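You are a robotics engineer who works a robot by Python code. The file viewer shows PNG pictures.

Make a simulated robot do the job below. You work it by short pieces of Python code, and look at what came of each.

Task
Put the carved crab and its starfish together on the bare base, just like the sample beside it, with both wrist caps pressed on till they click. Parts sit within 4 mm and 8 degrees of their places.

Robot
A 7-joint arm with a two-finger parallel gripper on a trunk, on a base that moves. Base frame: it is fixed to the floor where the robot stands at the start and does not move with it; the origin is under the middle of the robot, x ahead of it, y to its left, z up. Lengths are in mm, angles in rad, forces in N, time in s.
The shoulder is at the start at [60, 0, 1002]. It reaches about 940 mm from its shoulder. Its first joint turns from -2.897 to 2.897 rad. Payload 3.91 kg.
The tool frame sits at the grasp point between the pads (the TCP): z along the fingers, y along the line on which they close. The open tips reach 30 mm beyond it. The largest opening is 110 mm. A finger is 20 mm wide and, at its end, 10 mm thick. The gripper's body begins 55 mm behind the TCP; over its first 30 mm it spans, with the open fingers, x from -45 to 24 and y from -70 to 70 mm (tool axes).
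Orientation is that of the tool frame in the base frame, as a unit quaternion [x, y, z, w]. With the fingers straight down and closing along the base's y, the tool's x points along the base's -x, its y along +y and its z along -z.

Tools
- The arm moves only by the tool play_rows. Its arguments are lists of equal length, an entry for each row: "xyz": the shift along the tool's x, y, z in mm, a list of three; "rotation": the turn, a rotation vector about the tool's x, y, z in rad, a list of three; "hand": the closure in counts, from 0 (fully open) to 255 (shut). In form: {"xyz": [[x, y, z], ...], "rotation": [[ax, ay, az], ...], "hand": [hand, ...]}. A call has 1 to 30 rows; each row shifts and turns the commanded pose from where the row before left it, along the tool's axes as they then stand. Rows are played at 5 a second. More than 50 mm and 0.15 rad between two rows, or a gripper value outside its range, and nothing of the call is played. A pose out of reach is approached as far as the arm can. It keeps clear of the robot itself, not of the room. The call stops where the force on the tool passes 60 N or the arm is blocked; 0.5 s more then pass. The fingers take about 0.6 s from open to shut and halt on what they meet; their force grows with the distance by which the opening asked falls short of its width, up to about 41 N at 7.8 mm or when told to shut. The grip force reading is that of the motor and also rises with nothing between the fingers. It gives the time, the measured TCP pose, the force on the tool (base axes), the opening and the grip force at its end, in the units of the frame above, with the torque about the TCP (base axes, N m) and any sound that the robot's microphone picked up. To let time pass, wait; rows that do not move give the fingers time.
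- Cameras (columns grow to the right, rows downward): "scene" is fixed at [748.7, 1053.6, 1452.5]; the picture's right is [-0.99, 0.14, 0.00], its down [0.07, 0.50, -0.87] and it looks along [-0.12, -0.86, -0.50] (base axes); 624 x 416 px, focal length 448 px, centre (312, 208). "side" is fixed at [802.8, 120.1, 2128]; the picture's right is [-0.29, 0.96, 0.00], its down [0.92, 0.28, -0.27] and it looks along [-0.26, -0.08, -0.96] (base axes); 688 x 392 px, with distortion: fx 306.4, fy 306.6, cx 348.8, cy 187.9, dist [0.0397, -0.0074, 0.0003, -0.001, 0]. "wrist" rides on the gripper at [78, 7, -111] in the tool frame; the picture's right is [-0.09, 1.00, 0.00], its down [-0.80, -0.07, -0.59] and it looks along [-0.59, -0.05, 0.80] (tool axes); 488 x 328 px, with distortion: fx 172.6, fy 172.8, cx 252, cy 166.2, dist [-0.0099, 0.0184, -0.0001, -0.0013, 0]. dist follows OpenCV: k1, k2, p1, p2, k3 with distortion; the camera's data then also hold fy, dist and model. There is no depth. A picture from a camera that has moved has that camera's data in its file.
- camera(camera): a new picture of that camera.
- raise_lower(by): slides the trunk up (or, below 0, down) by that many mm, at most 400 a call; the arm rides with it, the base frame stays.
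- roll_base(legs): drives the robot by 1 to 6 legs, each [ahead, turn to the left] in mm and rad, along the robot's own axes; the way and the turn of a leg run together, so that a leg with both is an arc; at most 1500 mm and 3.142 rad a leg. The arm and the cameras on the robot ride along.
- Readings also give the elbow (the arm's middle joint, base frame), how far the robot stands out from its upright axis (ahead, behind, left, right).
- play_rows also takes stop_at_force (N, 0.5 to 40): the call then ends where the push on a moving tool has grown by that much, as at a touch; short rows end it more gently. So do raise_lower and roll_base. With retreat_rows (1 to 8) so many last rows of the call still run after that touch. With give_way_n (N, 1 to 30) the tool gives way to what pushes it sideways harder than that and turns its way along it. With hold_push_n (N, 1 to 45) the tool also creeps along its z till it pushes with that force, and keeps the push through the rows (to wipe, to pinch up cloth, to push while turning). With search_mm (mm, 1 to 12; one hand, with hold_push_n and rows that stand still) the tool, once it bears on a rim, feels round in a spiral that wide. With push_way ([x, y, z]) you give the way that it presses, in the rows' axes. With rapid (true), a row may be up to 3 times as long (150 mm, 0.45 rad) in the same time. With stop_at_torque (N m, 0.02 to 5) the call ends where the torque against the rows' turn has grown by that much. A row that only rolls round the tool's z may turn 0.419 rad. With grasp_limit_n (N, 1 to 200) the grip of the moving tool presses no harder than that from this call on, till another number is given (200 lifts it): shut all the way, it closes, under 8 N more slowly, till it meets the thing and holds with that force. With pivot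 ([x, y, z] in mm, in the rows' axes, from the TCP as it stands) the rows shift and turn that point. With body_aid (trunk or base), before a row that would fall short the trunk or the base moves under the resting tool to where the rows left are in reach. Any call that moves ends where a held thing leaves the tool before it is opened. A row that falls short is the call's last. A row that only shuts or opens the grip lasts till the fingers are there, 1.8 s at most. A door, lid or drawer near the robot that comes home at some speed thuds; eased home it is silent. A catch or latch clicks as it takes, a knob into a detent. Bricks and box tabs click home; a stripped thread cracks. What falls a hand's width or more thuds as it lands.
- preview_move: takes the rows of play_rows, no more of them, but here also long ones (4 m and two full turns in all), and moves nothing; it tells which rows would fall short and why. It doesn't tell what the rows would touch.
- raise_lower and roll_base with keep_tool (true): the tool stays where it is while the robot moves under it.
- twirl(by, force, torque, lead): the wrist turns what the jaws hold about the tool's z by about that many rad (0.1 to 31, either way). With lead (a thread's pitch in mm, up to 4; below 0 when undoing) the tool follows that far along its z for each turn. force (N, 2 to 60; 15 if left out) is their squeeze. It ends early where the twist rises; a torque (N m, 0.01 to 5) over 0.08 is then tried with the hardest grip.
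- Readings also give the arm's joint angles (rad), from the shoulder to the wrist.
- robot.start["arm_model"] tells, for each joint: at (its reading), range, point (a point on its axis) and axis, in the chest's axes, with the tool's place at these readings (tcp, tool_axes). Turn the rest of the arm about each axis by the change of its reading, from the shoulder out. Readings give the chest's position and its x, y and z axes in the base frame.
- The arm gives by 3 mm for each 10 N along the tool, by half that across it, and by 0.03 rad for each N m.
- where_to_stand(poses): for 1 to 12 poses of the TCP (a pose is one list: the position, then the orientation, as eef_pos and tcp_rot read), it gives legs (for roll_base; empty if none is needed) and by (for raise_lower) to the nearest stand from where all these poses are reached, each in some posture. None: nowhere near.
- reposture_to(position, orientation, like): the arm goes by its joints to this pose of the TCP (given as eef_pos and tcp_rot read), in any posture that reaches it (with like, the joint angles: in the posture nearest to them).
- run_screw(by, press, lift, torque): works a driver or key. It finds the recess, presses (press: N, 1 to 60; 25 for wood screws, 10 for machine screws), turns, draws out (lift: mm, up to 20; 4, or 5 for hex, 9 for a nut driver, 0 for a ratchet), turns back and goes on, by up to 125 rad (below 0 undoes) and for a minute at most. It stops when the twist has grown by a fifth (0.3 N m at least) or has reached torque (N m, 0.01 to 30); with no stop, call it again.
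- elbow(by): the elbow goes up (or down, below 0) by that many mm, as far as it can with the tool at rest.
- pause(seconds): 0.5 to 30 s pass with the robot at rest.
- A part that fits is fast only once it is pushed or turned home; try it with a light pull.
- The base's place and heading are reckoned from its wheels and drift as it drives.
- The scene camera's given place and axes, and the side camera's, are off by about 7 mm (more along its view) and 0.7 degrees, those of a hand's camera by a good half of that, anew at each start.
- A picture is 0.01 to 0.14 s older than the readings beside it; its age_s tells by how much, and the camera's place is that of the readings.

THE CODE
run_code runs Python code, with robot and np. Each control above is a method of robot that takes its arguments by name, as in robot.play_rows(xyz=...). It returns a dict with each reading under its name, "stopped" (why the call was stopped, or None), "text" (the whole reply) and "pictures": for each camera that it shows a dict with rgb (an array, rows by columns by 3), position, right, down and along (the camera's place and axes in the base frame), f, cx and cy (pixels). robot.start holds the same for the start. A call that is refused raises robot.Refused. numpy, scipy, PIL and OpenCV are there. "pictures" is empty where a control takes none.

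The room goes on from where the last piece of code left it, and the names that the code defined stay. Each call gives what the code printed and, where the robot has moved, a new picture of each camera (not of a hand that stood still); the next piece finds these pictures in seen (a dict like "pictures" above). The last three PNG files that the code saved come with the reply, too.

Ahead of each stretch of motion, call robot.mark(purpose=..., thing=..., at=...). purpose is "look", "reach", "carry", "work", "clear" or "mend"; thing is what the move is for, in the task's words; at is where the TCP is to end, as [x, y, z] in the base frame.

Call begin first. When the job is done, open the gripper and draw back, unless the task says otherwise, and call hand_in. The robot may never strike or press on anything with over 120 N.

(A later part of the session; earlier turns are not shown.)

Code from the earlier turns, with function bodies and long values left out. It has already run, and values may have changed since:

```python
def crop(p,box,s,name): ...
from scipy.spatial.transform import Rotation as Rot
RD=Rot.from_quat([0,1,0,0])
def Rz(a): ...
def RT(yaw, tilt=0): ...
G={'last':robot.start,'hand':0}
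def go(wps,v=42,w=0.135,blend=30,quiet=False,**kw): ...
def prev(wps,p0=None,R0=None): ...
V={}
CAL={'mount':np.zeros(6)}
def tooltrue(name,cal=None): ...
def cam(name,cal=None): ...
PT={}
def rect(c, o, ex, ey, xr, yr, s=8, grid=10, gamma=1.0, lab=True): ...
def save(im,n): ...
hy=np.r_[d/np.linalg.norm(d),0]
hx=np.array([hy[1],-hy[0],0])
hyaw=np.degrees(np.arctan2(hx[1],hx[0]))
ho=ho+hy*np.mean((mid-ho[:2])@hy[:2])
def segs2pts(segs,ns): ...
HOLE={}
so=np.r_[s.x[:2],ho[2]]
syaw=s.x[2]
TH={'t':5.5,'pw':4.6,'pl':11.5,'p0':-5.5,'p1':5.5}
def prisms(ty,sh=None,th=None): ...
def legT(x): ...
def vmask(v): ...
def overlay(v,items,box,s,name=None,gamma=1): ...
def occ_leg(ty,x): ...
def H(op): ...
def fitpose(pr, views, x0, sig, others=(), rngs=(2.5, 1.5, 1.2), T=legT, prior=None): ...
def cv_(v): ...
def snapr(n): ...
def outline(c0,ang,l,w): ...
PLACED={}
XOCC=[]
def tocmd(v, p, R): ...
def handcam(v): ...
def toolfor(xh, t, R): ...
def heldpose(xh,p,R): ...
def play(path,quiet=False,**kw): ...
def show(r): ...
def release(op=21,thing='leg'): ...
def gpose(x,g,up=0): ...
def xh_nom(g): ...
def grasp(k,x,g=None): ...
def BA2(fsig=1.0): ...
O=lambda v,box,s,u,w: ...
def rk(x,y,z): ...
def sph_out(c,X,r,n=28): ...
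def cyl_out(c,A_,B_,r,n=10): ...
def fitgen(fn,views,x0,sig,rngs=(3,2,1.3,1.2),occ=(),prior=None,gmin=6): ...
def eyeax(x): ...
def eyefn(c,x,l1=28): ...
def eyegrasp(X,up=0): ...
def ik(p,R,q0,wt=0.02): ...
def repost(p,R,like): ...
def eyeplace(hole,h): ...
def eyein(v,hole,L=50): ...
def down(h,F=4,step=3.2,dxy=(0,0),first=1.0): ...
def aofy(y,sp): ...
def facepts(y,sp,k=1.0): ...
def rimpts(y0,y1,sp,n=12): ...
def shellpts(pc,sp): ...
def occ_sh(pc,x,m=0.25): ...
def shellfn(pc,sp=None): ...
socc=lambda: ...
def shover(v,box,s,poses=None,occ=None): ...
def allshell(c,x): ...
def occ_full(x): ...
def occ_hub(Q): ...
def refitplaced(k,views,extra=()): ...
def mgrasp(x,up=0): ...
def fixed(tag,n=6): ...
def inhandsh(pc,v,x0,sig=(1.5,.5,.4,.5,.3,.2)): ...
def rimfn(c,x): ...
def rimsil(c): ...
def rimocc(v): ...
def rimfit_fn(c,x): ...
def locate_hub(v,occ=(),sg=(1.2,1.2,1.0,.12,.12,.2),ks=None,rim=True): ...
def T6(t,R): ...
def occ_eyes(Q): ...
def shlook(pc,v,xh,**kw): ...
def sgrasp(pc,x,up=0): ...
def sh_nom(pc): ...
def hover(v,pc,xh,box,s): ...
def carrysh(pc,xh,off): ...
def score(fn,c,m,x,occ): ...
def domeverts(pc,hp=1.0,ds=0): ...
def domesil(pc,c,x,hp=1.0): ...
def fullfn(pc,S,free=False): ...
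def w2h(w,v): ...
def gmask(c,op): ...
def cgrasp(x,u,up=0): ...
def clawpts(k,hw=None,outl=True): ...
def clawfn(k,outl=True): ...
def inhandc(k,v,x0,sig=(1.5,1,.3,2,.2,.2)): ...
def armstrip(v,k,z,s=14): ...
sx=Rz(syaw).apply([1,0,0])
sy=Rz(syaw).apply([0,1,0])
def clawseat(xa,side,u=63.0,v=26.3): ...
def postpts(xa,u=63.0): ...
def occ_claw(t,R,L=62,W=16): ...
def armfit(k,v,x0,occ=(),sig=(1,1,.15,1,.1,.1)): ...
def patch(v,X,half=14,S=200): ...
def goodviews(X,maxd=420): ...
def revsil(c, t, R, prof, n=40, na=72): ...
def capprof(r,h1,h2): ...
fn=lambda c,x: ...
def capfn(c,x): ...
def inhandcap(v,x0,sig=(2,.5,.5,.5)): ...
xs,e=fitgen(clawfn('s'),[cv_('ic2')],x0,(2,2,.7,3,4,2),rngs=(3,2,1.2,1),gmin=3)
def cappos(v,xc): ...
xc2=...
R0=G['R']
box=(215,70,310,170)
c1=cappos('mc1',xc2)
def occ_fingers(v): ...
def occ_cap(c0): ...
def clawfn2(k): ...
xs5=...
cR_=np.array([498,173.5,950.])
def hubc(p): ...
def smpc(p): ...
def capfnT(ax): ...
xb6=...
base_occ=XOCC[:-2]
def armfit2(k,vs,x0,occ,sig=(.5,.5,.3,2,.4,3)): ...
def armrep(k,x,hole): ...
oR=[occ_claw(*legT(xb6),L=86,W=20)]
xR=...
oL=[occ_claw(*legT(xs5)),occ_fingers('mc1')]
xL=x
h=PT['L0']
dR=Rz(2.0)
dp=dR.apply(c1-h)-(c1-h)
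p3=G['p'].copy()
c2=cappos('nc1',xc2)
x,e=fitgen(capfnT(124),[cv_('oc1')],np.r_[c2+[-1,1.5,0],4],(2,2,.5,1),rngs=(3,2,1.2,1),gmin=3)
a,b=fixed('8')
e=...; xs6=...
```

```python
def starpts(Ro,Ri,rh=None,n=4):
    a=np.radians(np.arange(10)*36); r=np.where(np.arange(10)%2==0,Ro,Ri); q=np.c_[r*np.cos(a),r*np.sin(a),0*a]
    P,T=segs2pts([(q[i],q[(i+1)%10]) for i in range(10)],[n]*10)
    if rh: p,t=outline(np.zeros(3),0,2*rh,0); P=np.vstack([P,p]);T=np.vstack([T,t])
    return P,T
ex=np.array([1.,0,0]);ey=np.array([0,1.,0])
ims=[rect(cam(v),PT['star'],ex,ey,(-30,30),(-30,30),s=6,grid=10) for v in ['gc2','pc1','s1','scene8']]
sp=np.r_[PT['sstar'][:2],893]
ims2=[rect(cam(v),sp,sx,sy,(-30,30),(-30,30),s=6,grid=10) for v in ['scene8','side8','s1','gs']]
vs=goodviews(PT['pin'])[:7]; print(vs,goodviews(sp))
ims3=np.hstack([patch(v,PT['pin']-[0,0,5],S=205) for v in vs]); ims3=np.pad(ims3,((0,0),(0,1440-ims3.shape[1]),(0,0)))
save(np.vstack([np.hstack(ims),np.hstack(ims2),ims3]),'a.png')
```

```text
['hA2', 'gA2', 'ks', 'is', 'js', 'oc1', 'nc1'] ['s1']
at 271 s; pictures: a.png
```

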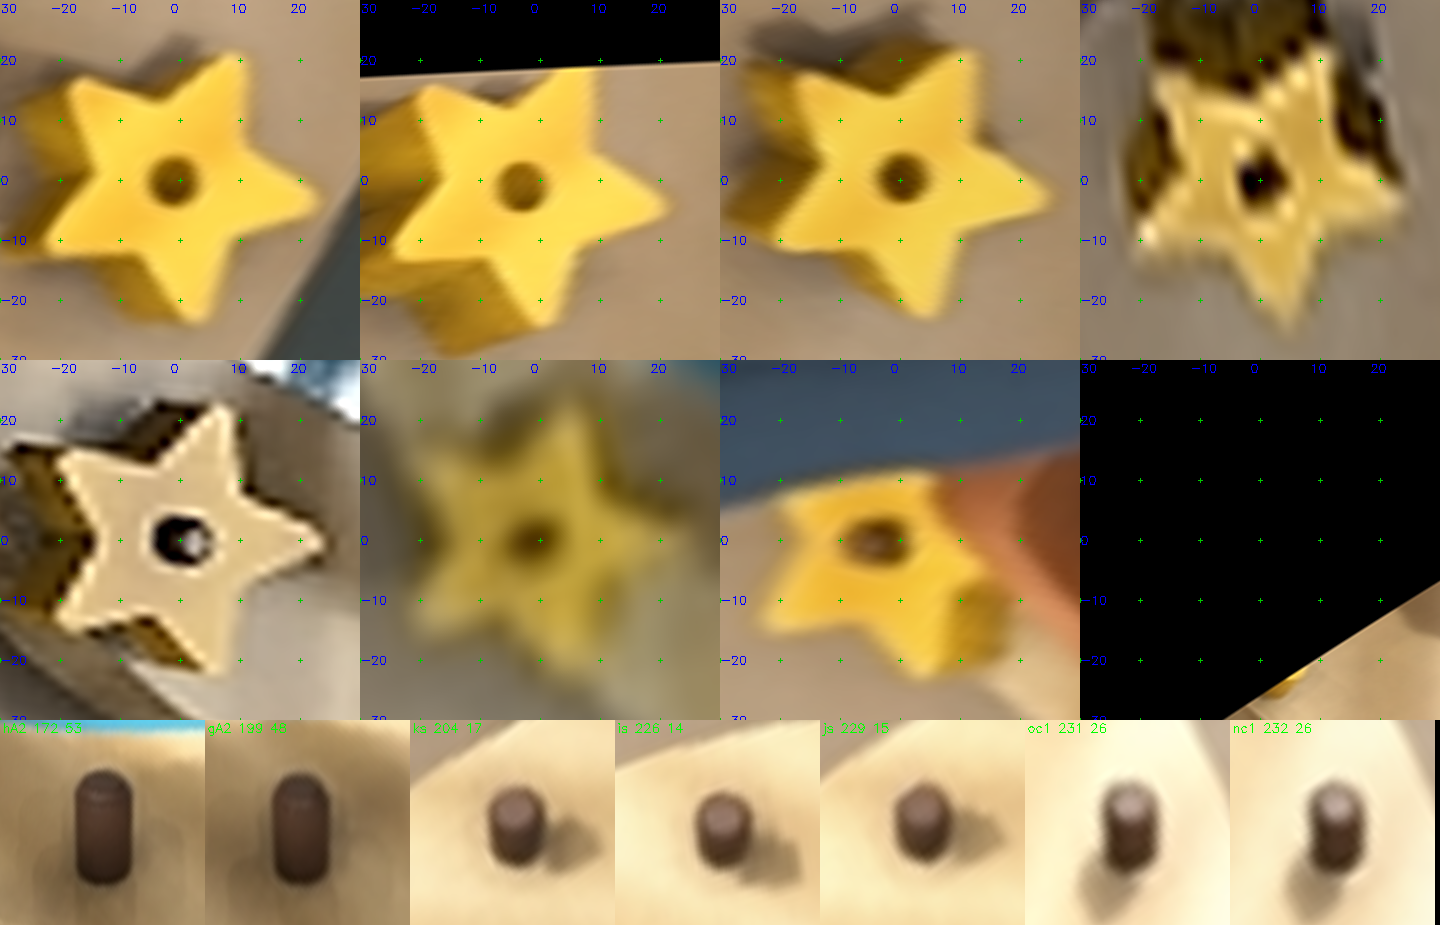

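```python
def starfn(c,x):
    P,T=starpts(*(x[6:9] if len(x)>6 else SS)); t,R=legT(x[:6]); return R.apply(P)+t,R.apply(T)
x,e=fitgen(starfn,[cv_(v) for v in ['gc2','pc1','s1','pc2']],np.r_[PT['star'],-9,0,0,25,12.5,4.2],(2,2,1,3,.01,.01,2,2,1),rngs=(2,1.5,1.2),gmin=4); print(x,e); SS=x[6:9]; xst=x[:6]
x,e=fitgen(starfn,[cv_('gc2')],np.r_[xst[:2],870,xst[3],0,0,SS],(2,2,.05,3,.01,.01,2,2,1),rngs=(2,1.5,1.2),gmin=4); print('gc2 only',x,e)
xsm,e=fitgen(starfn,[cv_(v) for v in ['scene8','side8','side5']],np.r_[sp,syaw,0,0],(3,3,2,4,.01,.01),rngs=(2,1.5,1.2),gmin=4); print(xsm,smpc(xsm),xsm[3]-syaw,e)
pinfn=lambda c,x:revsil(c,x[:3],Rz(0),[(x[3],0),(x[3],x[4]-x[5]),(x[3]-x[6],x[4])],30,36)
vs=goodviews(PT['pin'],300); print(vs)
xp,e=fitgen(pinfn,[cv_(v) for v in vs if v not in('jD1',)],np.r_[PT['pin'][:2],882,3.8,14,2,1.2],(2,2,1.5,.5,2,1,.7),rngs=(1.5,1.2),gmin=6); print(xp,e,hubc(xp))
save(np.hstack([overlay('gc2',[starfn(None,xst)[0]],(325,135,385,190),10),overlay('scene8',[starfn(None,xsm)[0]],(305,335,365,390),10)]),'a.png')
```

```text
[925.21 224.79 868.87  -8.54   0.     0.    26.88  13.58   4.07] 0.30401142759408184
gc2 only [924.07 224.52 870.    -8.45   0.     0.    26.72  13.44   4.05] 0.059429850636492414
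[655.96 573.17 893.74 -93.25  -0.     0.  ] [-120.74 -127.38  -26.92] -0.036302976516438434 0.11882886747099863
['hA2', 'gA2', 'ks', 'is', 'js', 'oc1', 'nc1', 'lc1', 'kc1', 'mc1', 'h1', 'kO2', 'jc1', 'kD1', 'iO2', 'lD2', 'jD1', 'kD2', 'ic1', 'iD1', 'jD2', 'iD2']
[458.09 -23.32 882.72   3.77  13.94   1.51   0.3 ] 0.23438173288560527 [-119.84 -128.07  -37.94]
at 271 s; pictures: a.png
```

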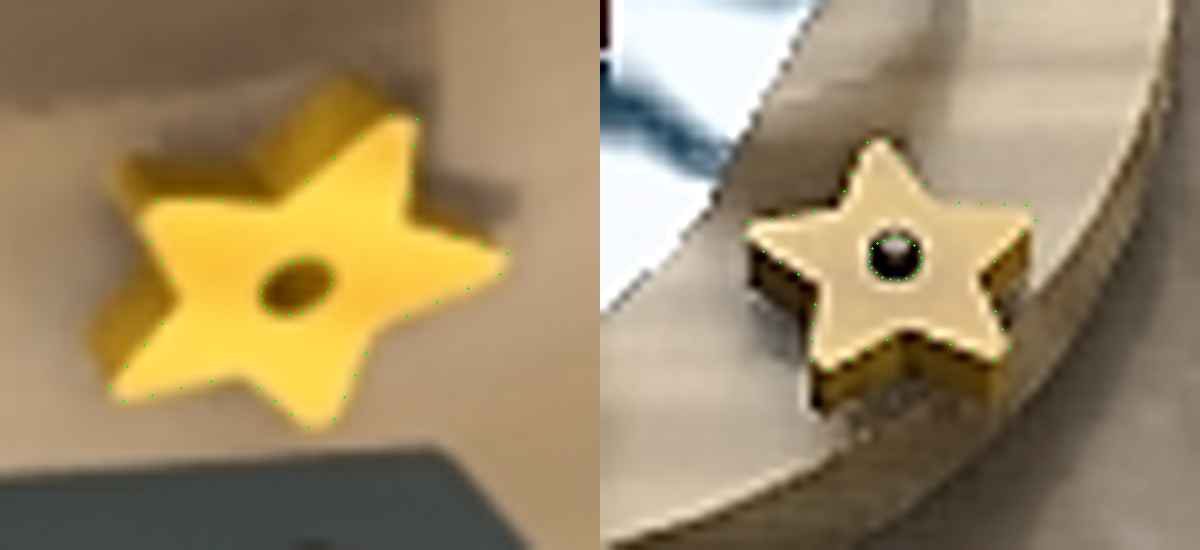

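```python
am=robot.start['arm_model']; print(am)
sc_=np.array([924.1,224.5,891.0])
for tilt in (0,5,10,15,20):
    R=RT(9.5,tilt); p=np.r_[sc_[:2],861]-R.apply([0,0,30])+[0,0,10*np.sin(np.radians(tilt))]
    print(tilt,prev([(G['p']+[0,0,50],G['R']),(np.array([750,160,1030.]),RT(0,tilt/2)),(p+[-10,0,40],R),(p,R)])[:500])
print(robot.where_to_stand(poses=[list(sc_)+list(RT(9.5).as_quat())])['text'])
print(robot.where_to_stand(poses=[list(sc_)+list(RT(9.5).as_quat()),[458,-23,914]+list(RT(14.4).as_quat())])['text'])
```

```text
{'at': [1.74865, 0.08866, 0.04049, 1.69698, -0.00576, 1.35647, -1.70746], 'range': [[-2.86234, 2.86234], [-1.46608, 2.05949], [-2.56563, 2.56563], [0.03491, 2.56563], [-2.86234, 2.86234], [-2.00713, 2.00713], [-3.00197, 3.00197]], 'point': [[60.0, 0.0, -159.9], [60.0, 0.0, 0.1], [58.3, -9.9, 113.6], [48.9, -70.3, 375.2], [32.8, -186.7, 388.3], [1.1, -417.1, 337.6], [1.0, -417.0, 267.6]], 'axis': [[0.0, 0.0, -1.0], [0.9842, -0.1769, 0.0], [-0.0156, -0.087, 0.9961], [0.9906, -0.1371, 0.0036], [-0.1332, -0.9679, -0.213], [0.9907, -0.1359, -0.002], [-0.0019, 0.0006, -1.0]], 'slides': [False, False, False, False, False, False, False], 'tcp': [0.7, -416.9, 132.6], 'tool_axes': [[-1.0, -0.0004, 0.0019], [-0.0004, 1.0, 0.0006], [-0.0019, 0.0006, -1.0]]}
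0 would fall short: row 3, 4 (row 3: the arm is stretched; short by 26.0 mm and 0.017 rad; no clear posture reaches the last pose from here; it does with the base 100.0 mm ahead and 0.0 to the left; it does with the tool turned by [0.419, -0.297, 0.0] rad about the base axes; with body_aid the robot looks for a place from which the rows are in reach)
5 every row is in reach
10 every row is in reach
15 every row is in reach
20 every row is in reach
legs: [[0.0, 0.464], [167.7, 0.0], [0.0, -0.464]]
by: 0.0
legs: [[0.0, 0.983], [270.4, 0.0], [0.0, -0.983]]
by: 0.0
at 271 s; pictures: scene, wrist, side
```

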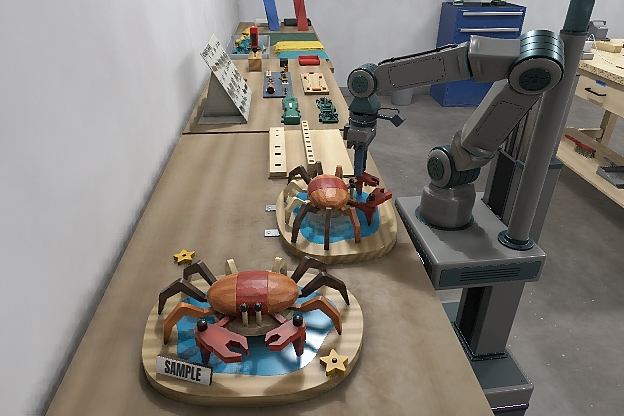

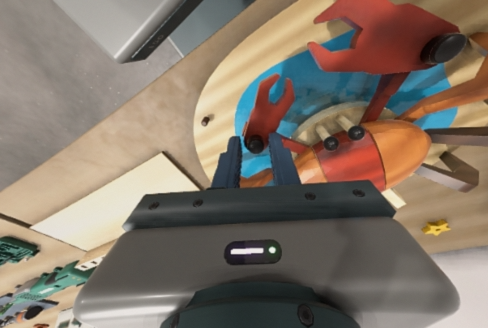

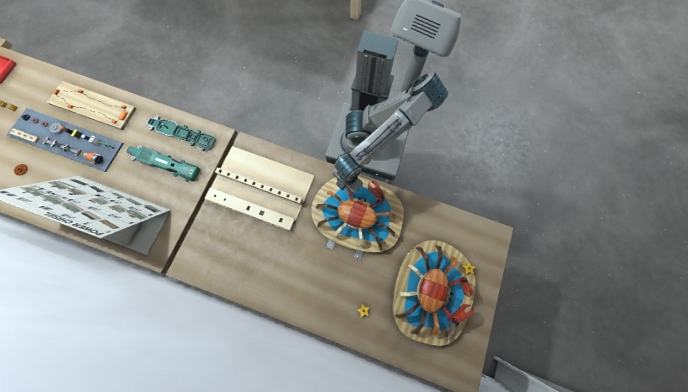

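```python
def sgrasp(x,tilt=9):
    R=RT(x[3]+18,tilt); c=np.r_[x[:2],866.5]+Rz(x[3]-72).apply([2.7,0,0]); zt=R.apply([0,0,1])
    end=c+zt*(866.5-862.5)/(-zt[2]); return end-zt*30,R
xst=np.array([924.1,224.5,870,-8.45,0,0]); SS=np.array([26.72,13.44,4.1])
gp,gR=sgrasp(xst); zt=gR.apply([0,0,1]); print(gp)
wps=[(G['p']+[0,0,42],G['R'],H(26)),(np.array([720,135,1022.]),RT(-5,5),H(50)),(gp-zt*62+[-14,-5,0],gR,H(60)),(gp-zt*34,gR,H(60))]
RP=RT(86.4,9); pP=np.r_[xp[:2],889]-RP.apply([0,0,26])
t=prev(wps+[(gp,gR),(gp-zt*40,gR),(np.array([800,150,1010.]),RT(25,9)),(np.array([600,20,1030.]),RT(65,9)),(pP+[5,-5,110],RP),(pP+[0,0,55],RP),(pP,RP)]); print(t)
if t.startswith('every'):
    robot.mark(purpose='reach',thing='starfish',at=gp.tolist())
    r=go(wps,v=[28,44,40,20],blend=[18,70,22]); print(G['last']['joint angles'],G['last']['chest position'])
    snapr('gst')
    x,e=fitgen(starfn,[cv_('gst')],xst,(3,3,.3,3,.01,.01),rngs=(3,2,1.2),gmin=4); print(x,e)
    x2,e=fitgen(starfn,[cv_('gst'),cv_('gc2'),cv_('s1')],x,(3,3,2,3,.01,.01),rngs=(2,1.2),gmin=4); print(x2,e)
    save(overlay('gst',[starfn(None,x)[0]],(190,85,320,190),9),'a.png')
```

```text
[920.54 221.16 892.13]
every row is in reach
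t 274.4 pos [916.1 221.3 924.2] err [ 0.8   1.02 -1.51] rerr [0.02 0.26 0.12] F [-0.8, 0.8, -0.6] T [0.03, -0.01, -0.06] open 59.6 gf 0.0 stop None
[2.573, -1.15, 2.121, 0.599, 0.913, 1.487, -0.103] [164.1, 0.1, 942.9]
[923.4  224.66 869.94  -8.45  -0.     0.  ] 0.10301855440814409
[923.43 224.6  870.67  -8.54  -0.     0.  ] 0.26600996269870436
at 274 s; pictures: scene, wrist, side, a.png
```

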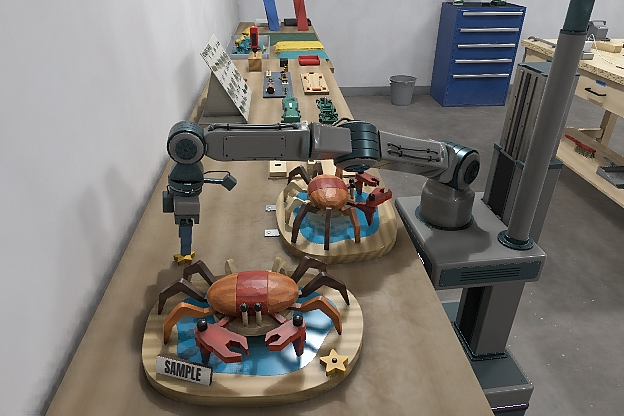

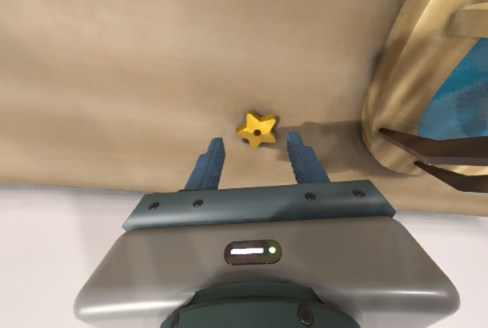

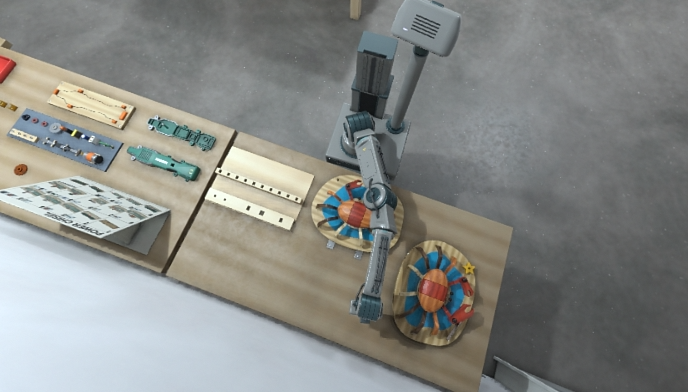

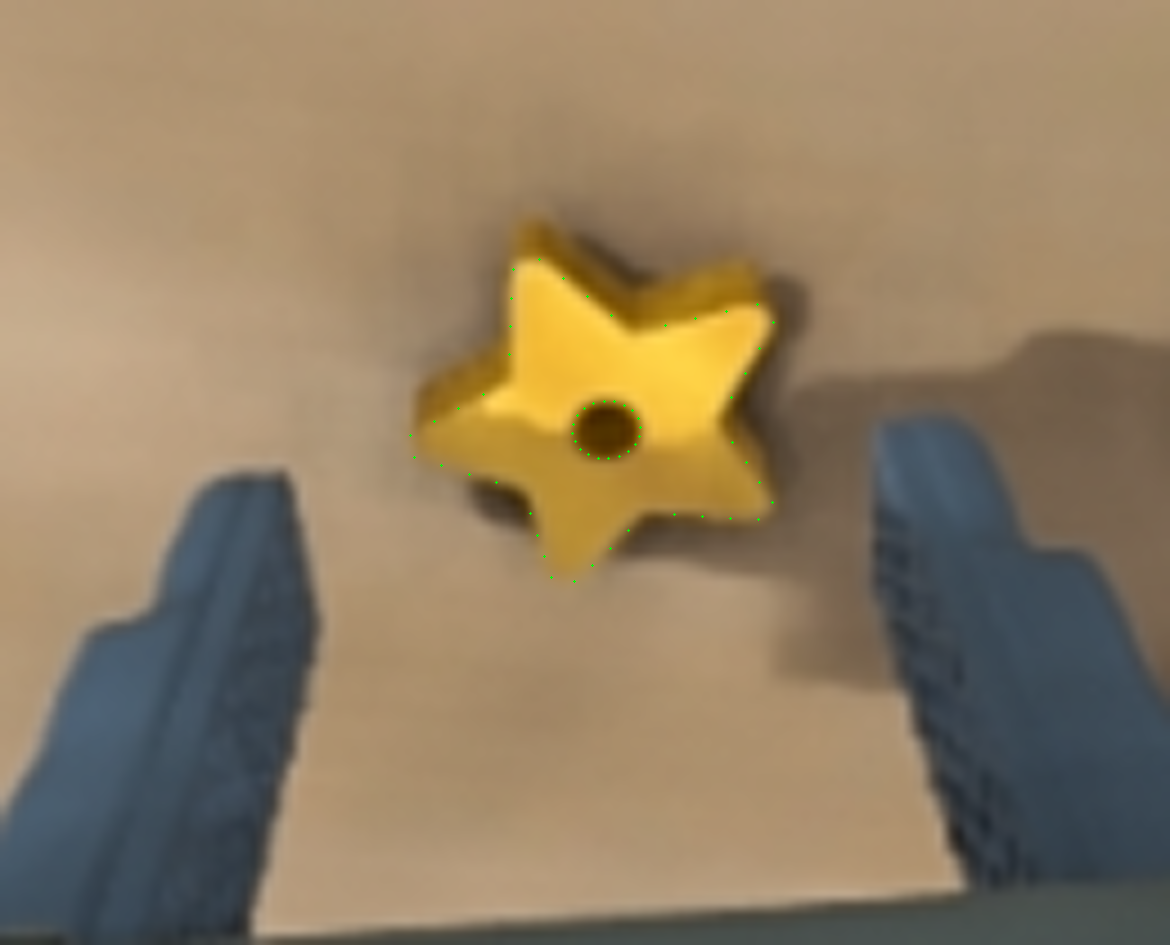

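```python
xst=x.copy(); gp,gR=sgrasp(xst); cp,cR=tocmd('gst',gp,gR); print(gp,cp)
cp=0.75*cp+0.25*gp; cp[2]=gp[2]+1.3
r=go([(cp,gR,H(54))],v=14)
snapr('pst')
x,e=fitgen(starfn,[cv_('pst')],xst,(3,3,.3,3,.01,.01),rngs=(3,2,1.2),gmin=4); print(x,e, tooltrue('pst')[0]-sgrasp(x)[0])
if np.linalg.norm((tooltrue('pst')[0]-sgrasp(x)[0])[:2])<2.2:
    r=play([(G['p'],G['R'],255)],grasp_limit_n=24)
    snapr('hst')
    p_,R_=tooltrue('hst'); RF=R_*RD.inv(); t_,Rs_=legT(x); xh0=T6(RF.inv().apply(t_-p_),RF.inv()*Rs_); print(xh0)
    xh,e=fitgen(starfn,[(handcam('hst'),vmask('hst'))],xh0,(2,2,.5,3,3,3),rngs=(2,1.3,1),gmin=4); print(xh,e)
    box=(205,100,305,190)
    save(np.hstack([overlay('pst',[],box,7),overlay(handcam('hst'),[starfn(None,xh)[0]],box,7)]),'a.png')
```

```text
[919.84 221.32 892.13] [919.87 221.11 893.16]
t 275.7 pos [920.8 221.6 892.1] err [ 0.93  0.44 -1.33] rerr [0.02 0.26 0.12] F [-0.1, -0.6, -0.1] T [0.02, 0.01, -0.02] open 53.3 gf 0.0 stop None
[923.99 224.42 869.89  -8.55  -0.    -0.  ] 0.10844696678093002 [0.37 0.3  0.31]
t 276.6 pos [920.8 221.3 892.6] err [ 0.93  0.14 -0.83] rerr [0.02 0.26 0.12] F [-0.5, 0.6, 0.6] T [0.0, -0.01, 0.01] open 39.7 gf 24.3 stop None
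    ['mean force: [-0.04, 0.25, 0.37]']
[  0.17   2.6  -23.2  -18.41  -8.3   -2.88]
[  0.39   2.25 -23.23 -17.82  -7.62  -3.09] 0.0992313688344016
at 277 s; pictures: scene, wrist, side, a.png
```

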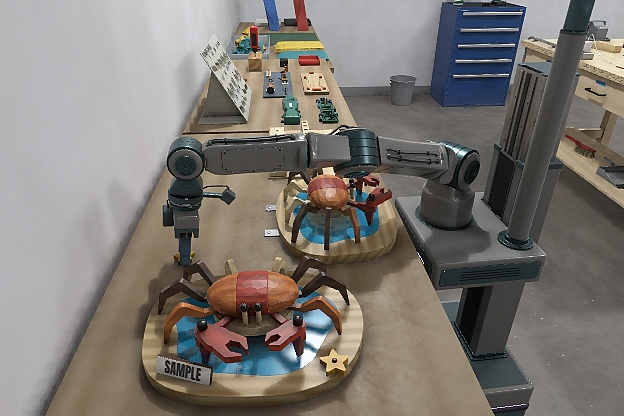

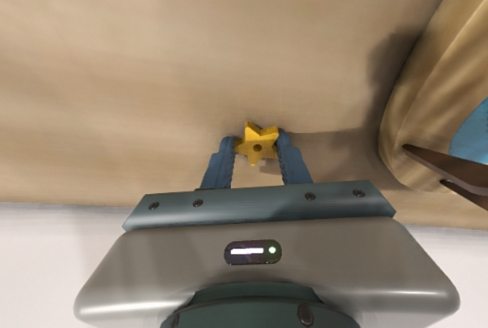

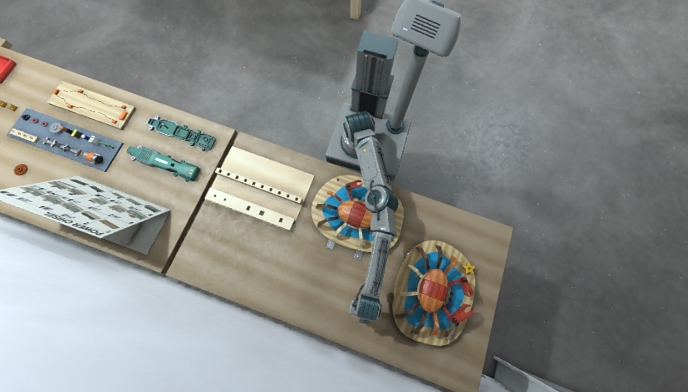

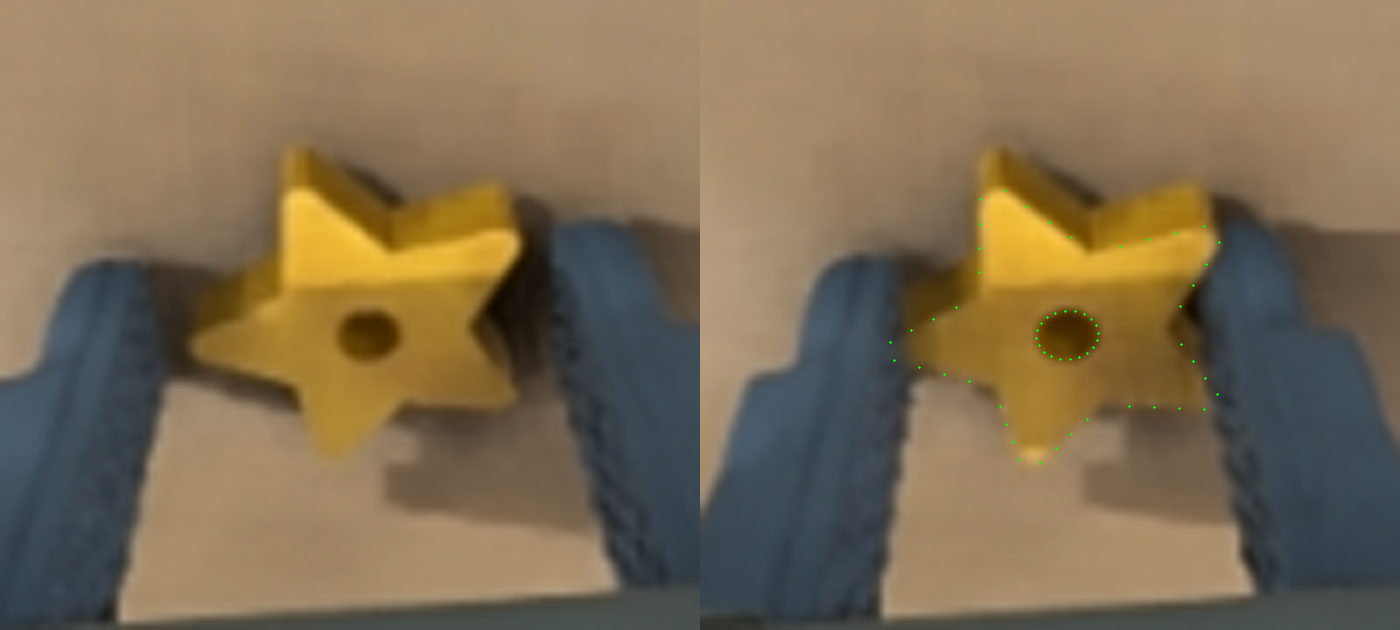

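```python
xh=0.5*(xh+xh0); tT=np.r_[xp[:2],893.4]; RTg=Rz(hyaw+72)
pT,RTt=toolfor(xh,tT,RTg); print(pT)
zt=G['R'].apply([0,0,1]); pI=pT+[-1.5,-0.5,50]
wps=[(G['p']-zt*42,G['R']),(np.array([790,150,1018.]),RT(25,9)),(np.array([600,25,1028.]),RT(65,9)),(pI+[10,2,52],RTt),(pI,RTt)]
t=prev(wps+[(pT,RTt)]); print(t)
if t.startswith('every'):
    robot.mark(purpose='carry',thing='starfish',at=pT.tolist())
    r=go(wps,v=[26,42,44,42,22],blend=[22,60,60,32])
    snapr('ist'); locate_hub('ist')
    xh2,e=fitgen(starfn,[(handcam('ist'),vmask('ist'))],xh,(2,2,.4,3,2,2),rngs=(2,1.3,1),gmin=4); print(xh2,e)
    xp2,e=fitgen(pinfn,[cv_('ist')],xp,(2,2,.1,.1,.1,.1,.1),rngs=(2,1.5,1.2),gmin=6); print(xp2,e)
    t2,R2=heldpose(xh2,*tooltrue('ist')); print(T6(t2,R2),t2-tT)
    box=(205,80,305,190)
    save(np.hstack([overlay('ist',[],box,7),overlay('ist',[starfn(None,T6(t2,R2))[0],pinfn(cam('ist'),xp)[0]],box,7)]),'a.png')
```

```text
[460.42 -27.18 916.3 ]
every row is in reach
t 280.7 pos [458.5 -28.4 966.2] err [-0.42 -0.72 -0.1 ] rerr [-0.23 -0.11  0.24] F [0.7, -0.3, -0.3] T [0.01, 0.04, -0.01] open 39.5 gf 23.9 stop None
ist [ 1.13  0.87 -0.56 -0.15  0.04  0.08] 568 true-cmd [ 1.77  0.2  -0.42]
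[  0.53   2.29 -23.26 -18.04  -8.49  -3.17] 0.12437043446473453
[458.81 -23.18 882.72   3.76  13.94   1.51   0.32] 0.08734543574540184
[458.48 -23.53 942.95  68.87  -0.87  -0.32] [ 0.39 -0.22 49.55]
at 281 s; pictures: scene, wrist, side, a.png
```

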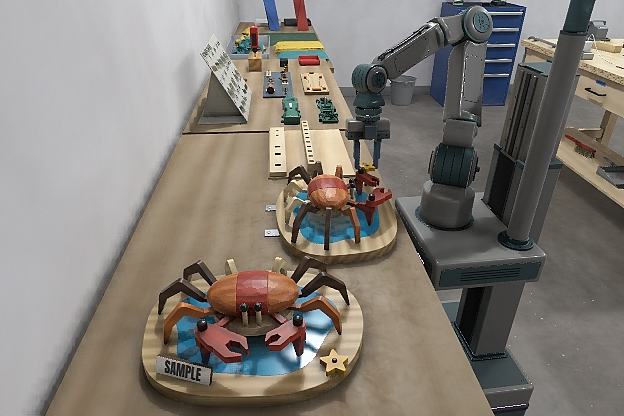

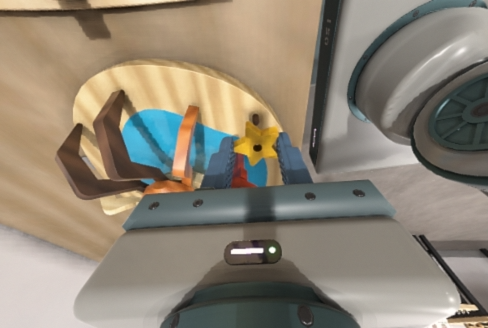

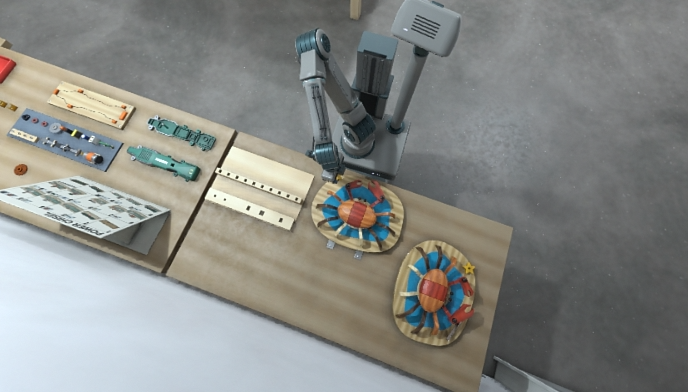

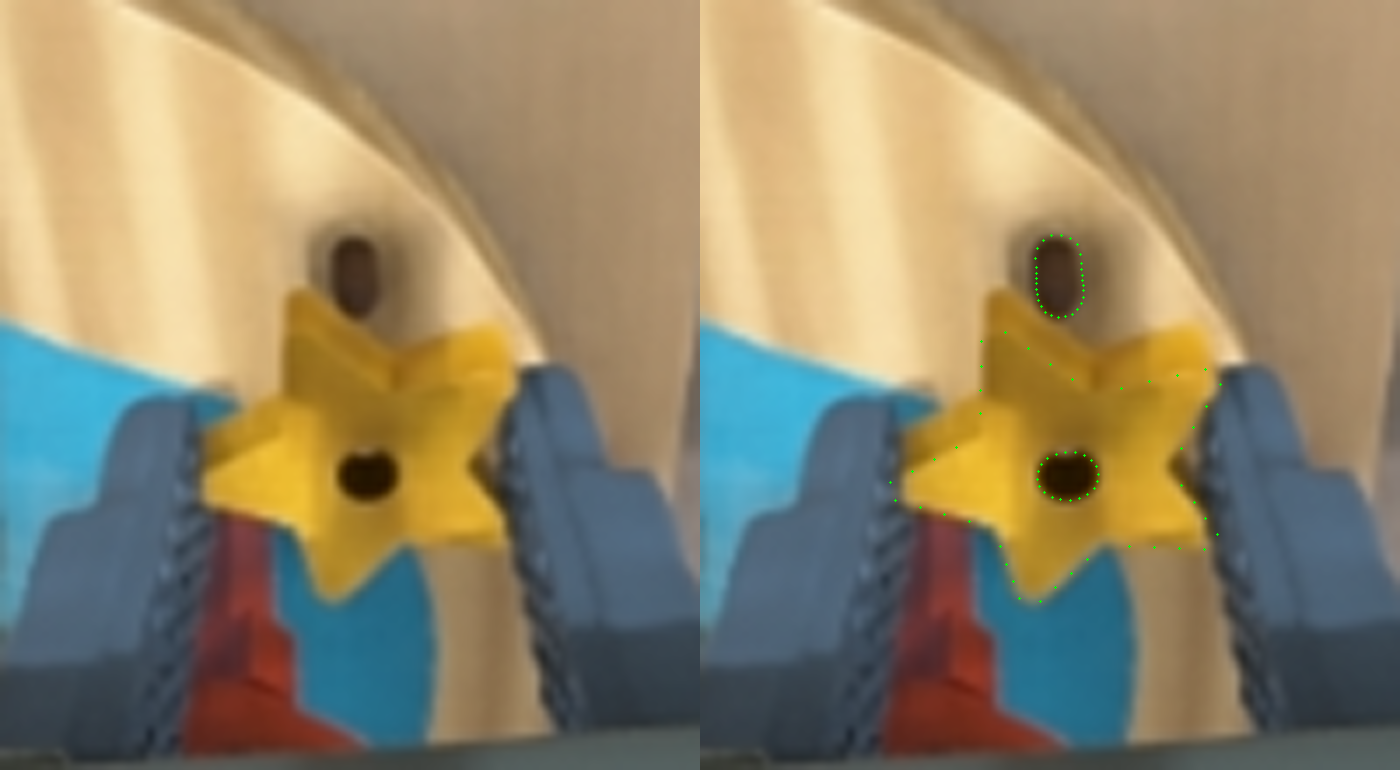

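```python
xh=xh2
r=go([(G['p']+[0.3,0.3,-32.5],G['R'])],v=16)
snapr('jst'); CAL['jst']=CAL['ist'].copy(); locate_hub('jst')
t2,R2=heldpose(xh,*tooltrue('jst')); print(T6(t2,R2),t2-np.r_[xp2[:2],893.4])
save(np.hstack([overlay('jst',[],box,7),overlay('jst',[starfn(None,T6(t2,R2))[0],pinfn(cam('jst'),xp2)[0]],box,7)]),'a.png')
```

```text
t 281.9 pos [459.6 -27.8 933.5] err [ 0.38 -0.42 -0.3 ] rerr [-0.23 -0.11  0.24] F [0.0, 0.5, -0.2] T [-0.01, 0.0, -0.02] open 39.5 gf 24.2 stop None
jst [ 1.62  0.46 -0.21 -0.12 -0.02  0.02] 446 true-cmd [ 2.75  0.02 -0.21]
[459.77 -23.38 910.66  68.83  -0.8   -0.32] [ 0.96 -0.2  17.26]
at 282 s; pictures: scene, wrist, side, a.png
```

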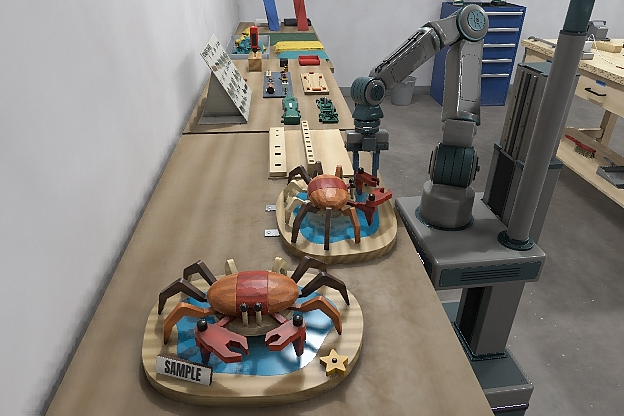

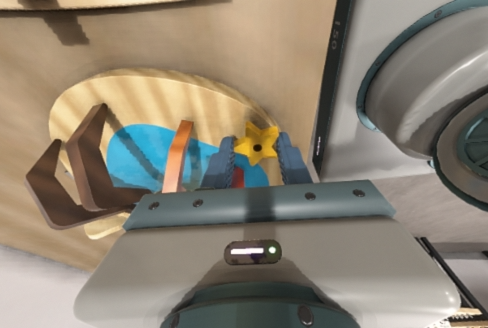

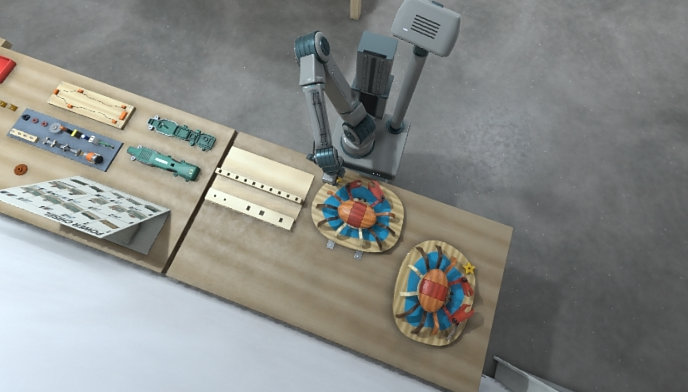

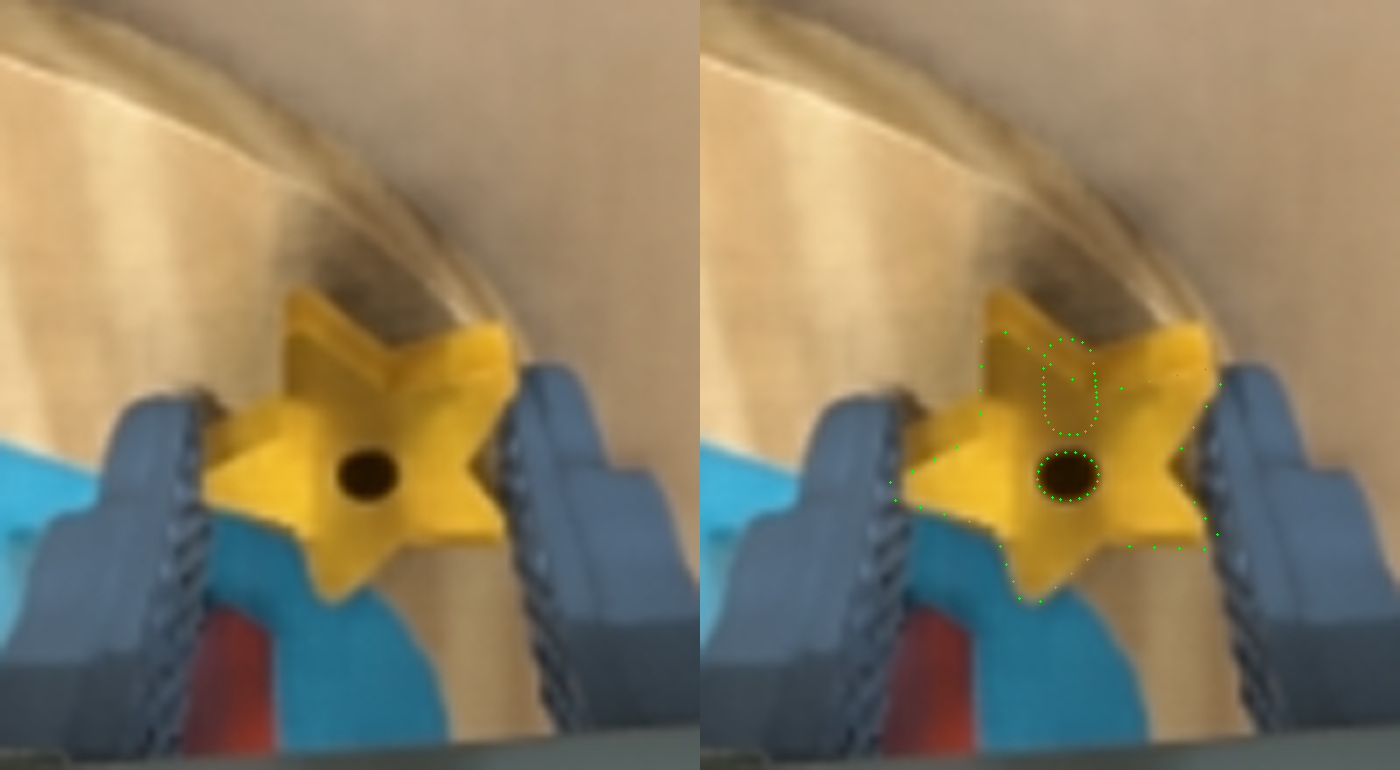

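```python
r=down(18.2,F=4,step=2.5,dxy=(-0.8,0.15),first=1.2)
snapr('kst'); CAL['kst']=CAL['jst'].copy(); locate_hub('kst')
xh3,e=fitgen(starfn,[(handcam('kst'),vmask('kst'))],xh,(2,2,.4,3,2,2),rngs=(2,1.3,1),gmin=4); print(xh3,e)
t2,R2=heldpose(xh3,*tooltrue('kst')); print(T6(t2,R2),t2-np.r_[xp2[:2],893.4])
save(np.hstack([overlay('kst',[],box,7),overlay('kst',[starfn(None,T6(t2,R2))[0],pinfn(cam('kst'),xp2)[0]],box,7)]),'a.png')
```

```text
t 284.3 pos [459.4 -27.3 915.3] err [ 0.98 -0.07 -0.  ] rerr [-0.23 -0.11  0.24] F [-0.4, 1.6, 1.2] T [-0.01, -0.02, 0.02] open 39.5 gf 23.6 stop stopped in row 8: the force on the tool changed by as much as was asked; the commanded pos
kst [ 1.24  0.77  0.09 -0.16 -0.04  0.02] 383 true-cmd [2.97 0.7  0.75]
[  0.4    2.29 -23.28 -17.82  -7.6   -2.98] 0.1685244919354117
[459.21 -22.69 893.08  68.94   0.09  -0.23] [ 0.4   0.49 -0.32]
at 284 s; pictures: scene, wrist, side, a.png
```

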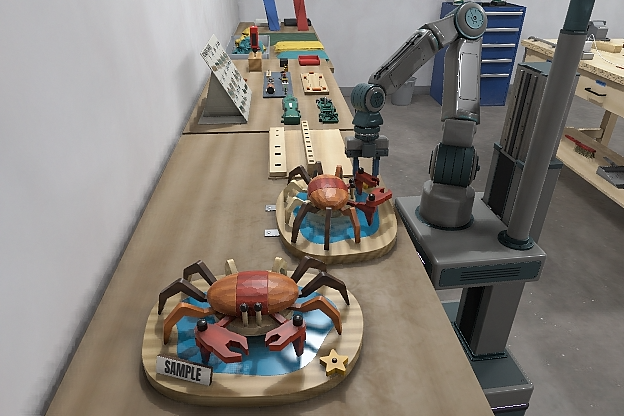

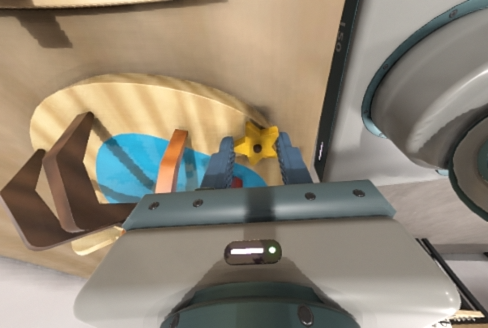

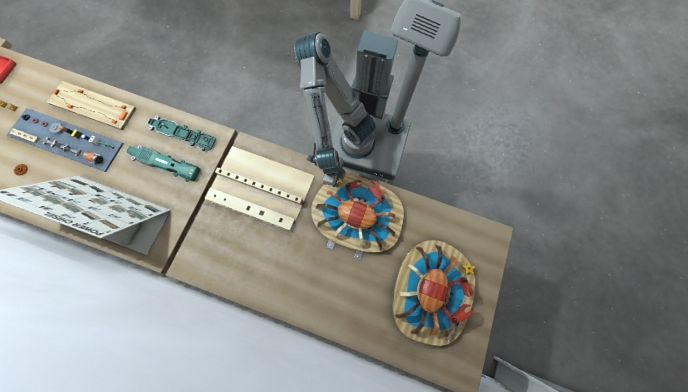

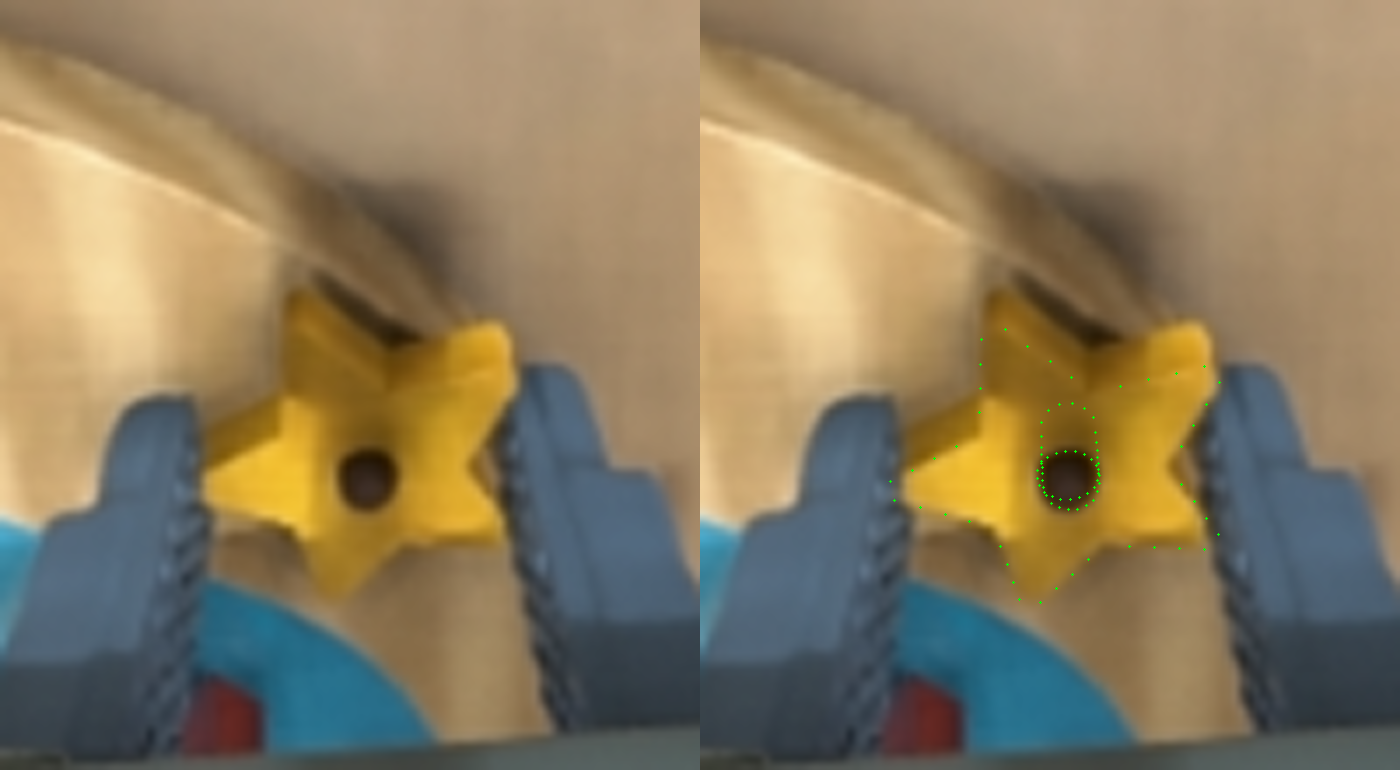

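```python
zt=G['R'].apply([0,0,1]); pe=np.array([500,-110,1075.])
wps=[(G['p']-zt*45,G['R'],H(56)),(pe,RT(80,24),H(90))]
t=prev(wps); print(t)
if t.startswith('every'):
    robot.mark(purpose='clear',thing='starfish',at=pe.tolist())
    play([(G['p'],G['R'],H(56))],quiet=True,grasp_limit_n=200)
    r=go(wps,v=[24,42],blend=20)
    snapr('end'); locate_hub('end'); a,b=fixed('9')
    crop(V['end'],(60,20,400,220),4,'a.png')
    ims=[rect(cam(b),np.r_[ho[:2],935],hx,hy,(-175,135),(-185,185),s=2.4,grid=0),rect(cam(b),np.r_[so[:2],935],sx,sy,(-175,135),(-185,185),s=2.4,grid=0)]
    save(np.hstack(ims),'b.png')
    crop(V[a],(130,140,410,410),4,'c.png')
```

```text
every row is in reach
t 286.7 pos [ 502.  -107.8 1077.4] err [2.  2.2 2.4] rerr [-0.07 -0.03  0.04] F [-0.2, -0.4, -0.7] T [-0.02, -0.02, 0.01] open 89.5 gf 0.0 stop None
end [-0.08 -1.77  0.17  0.04  0.03  0.24] 952 true-cmd [ 1.62 -0.94  2.01]
at 287 s; pictures: scene, wrist, side, a.png, b.png, c.png
```

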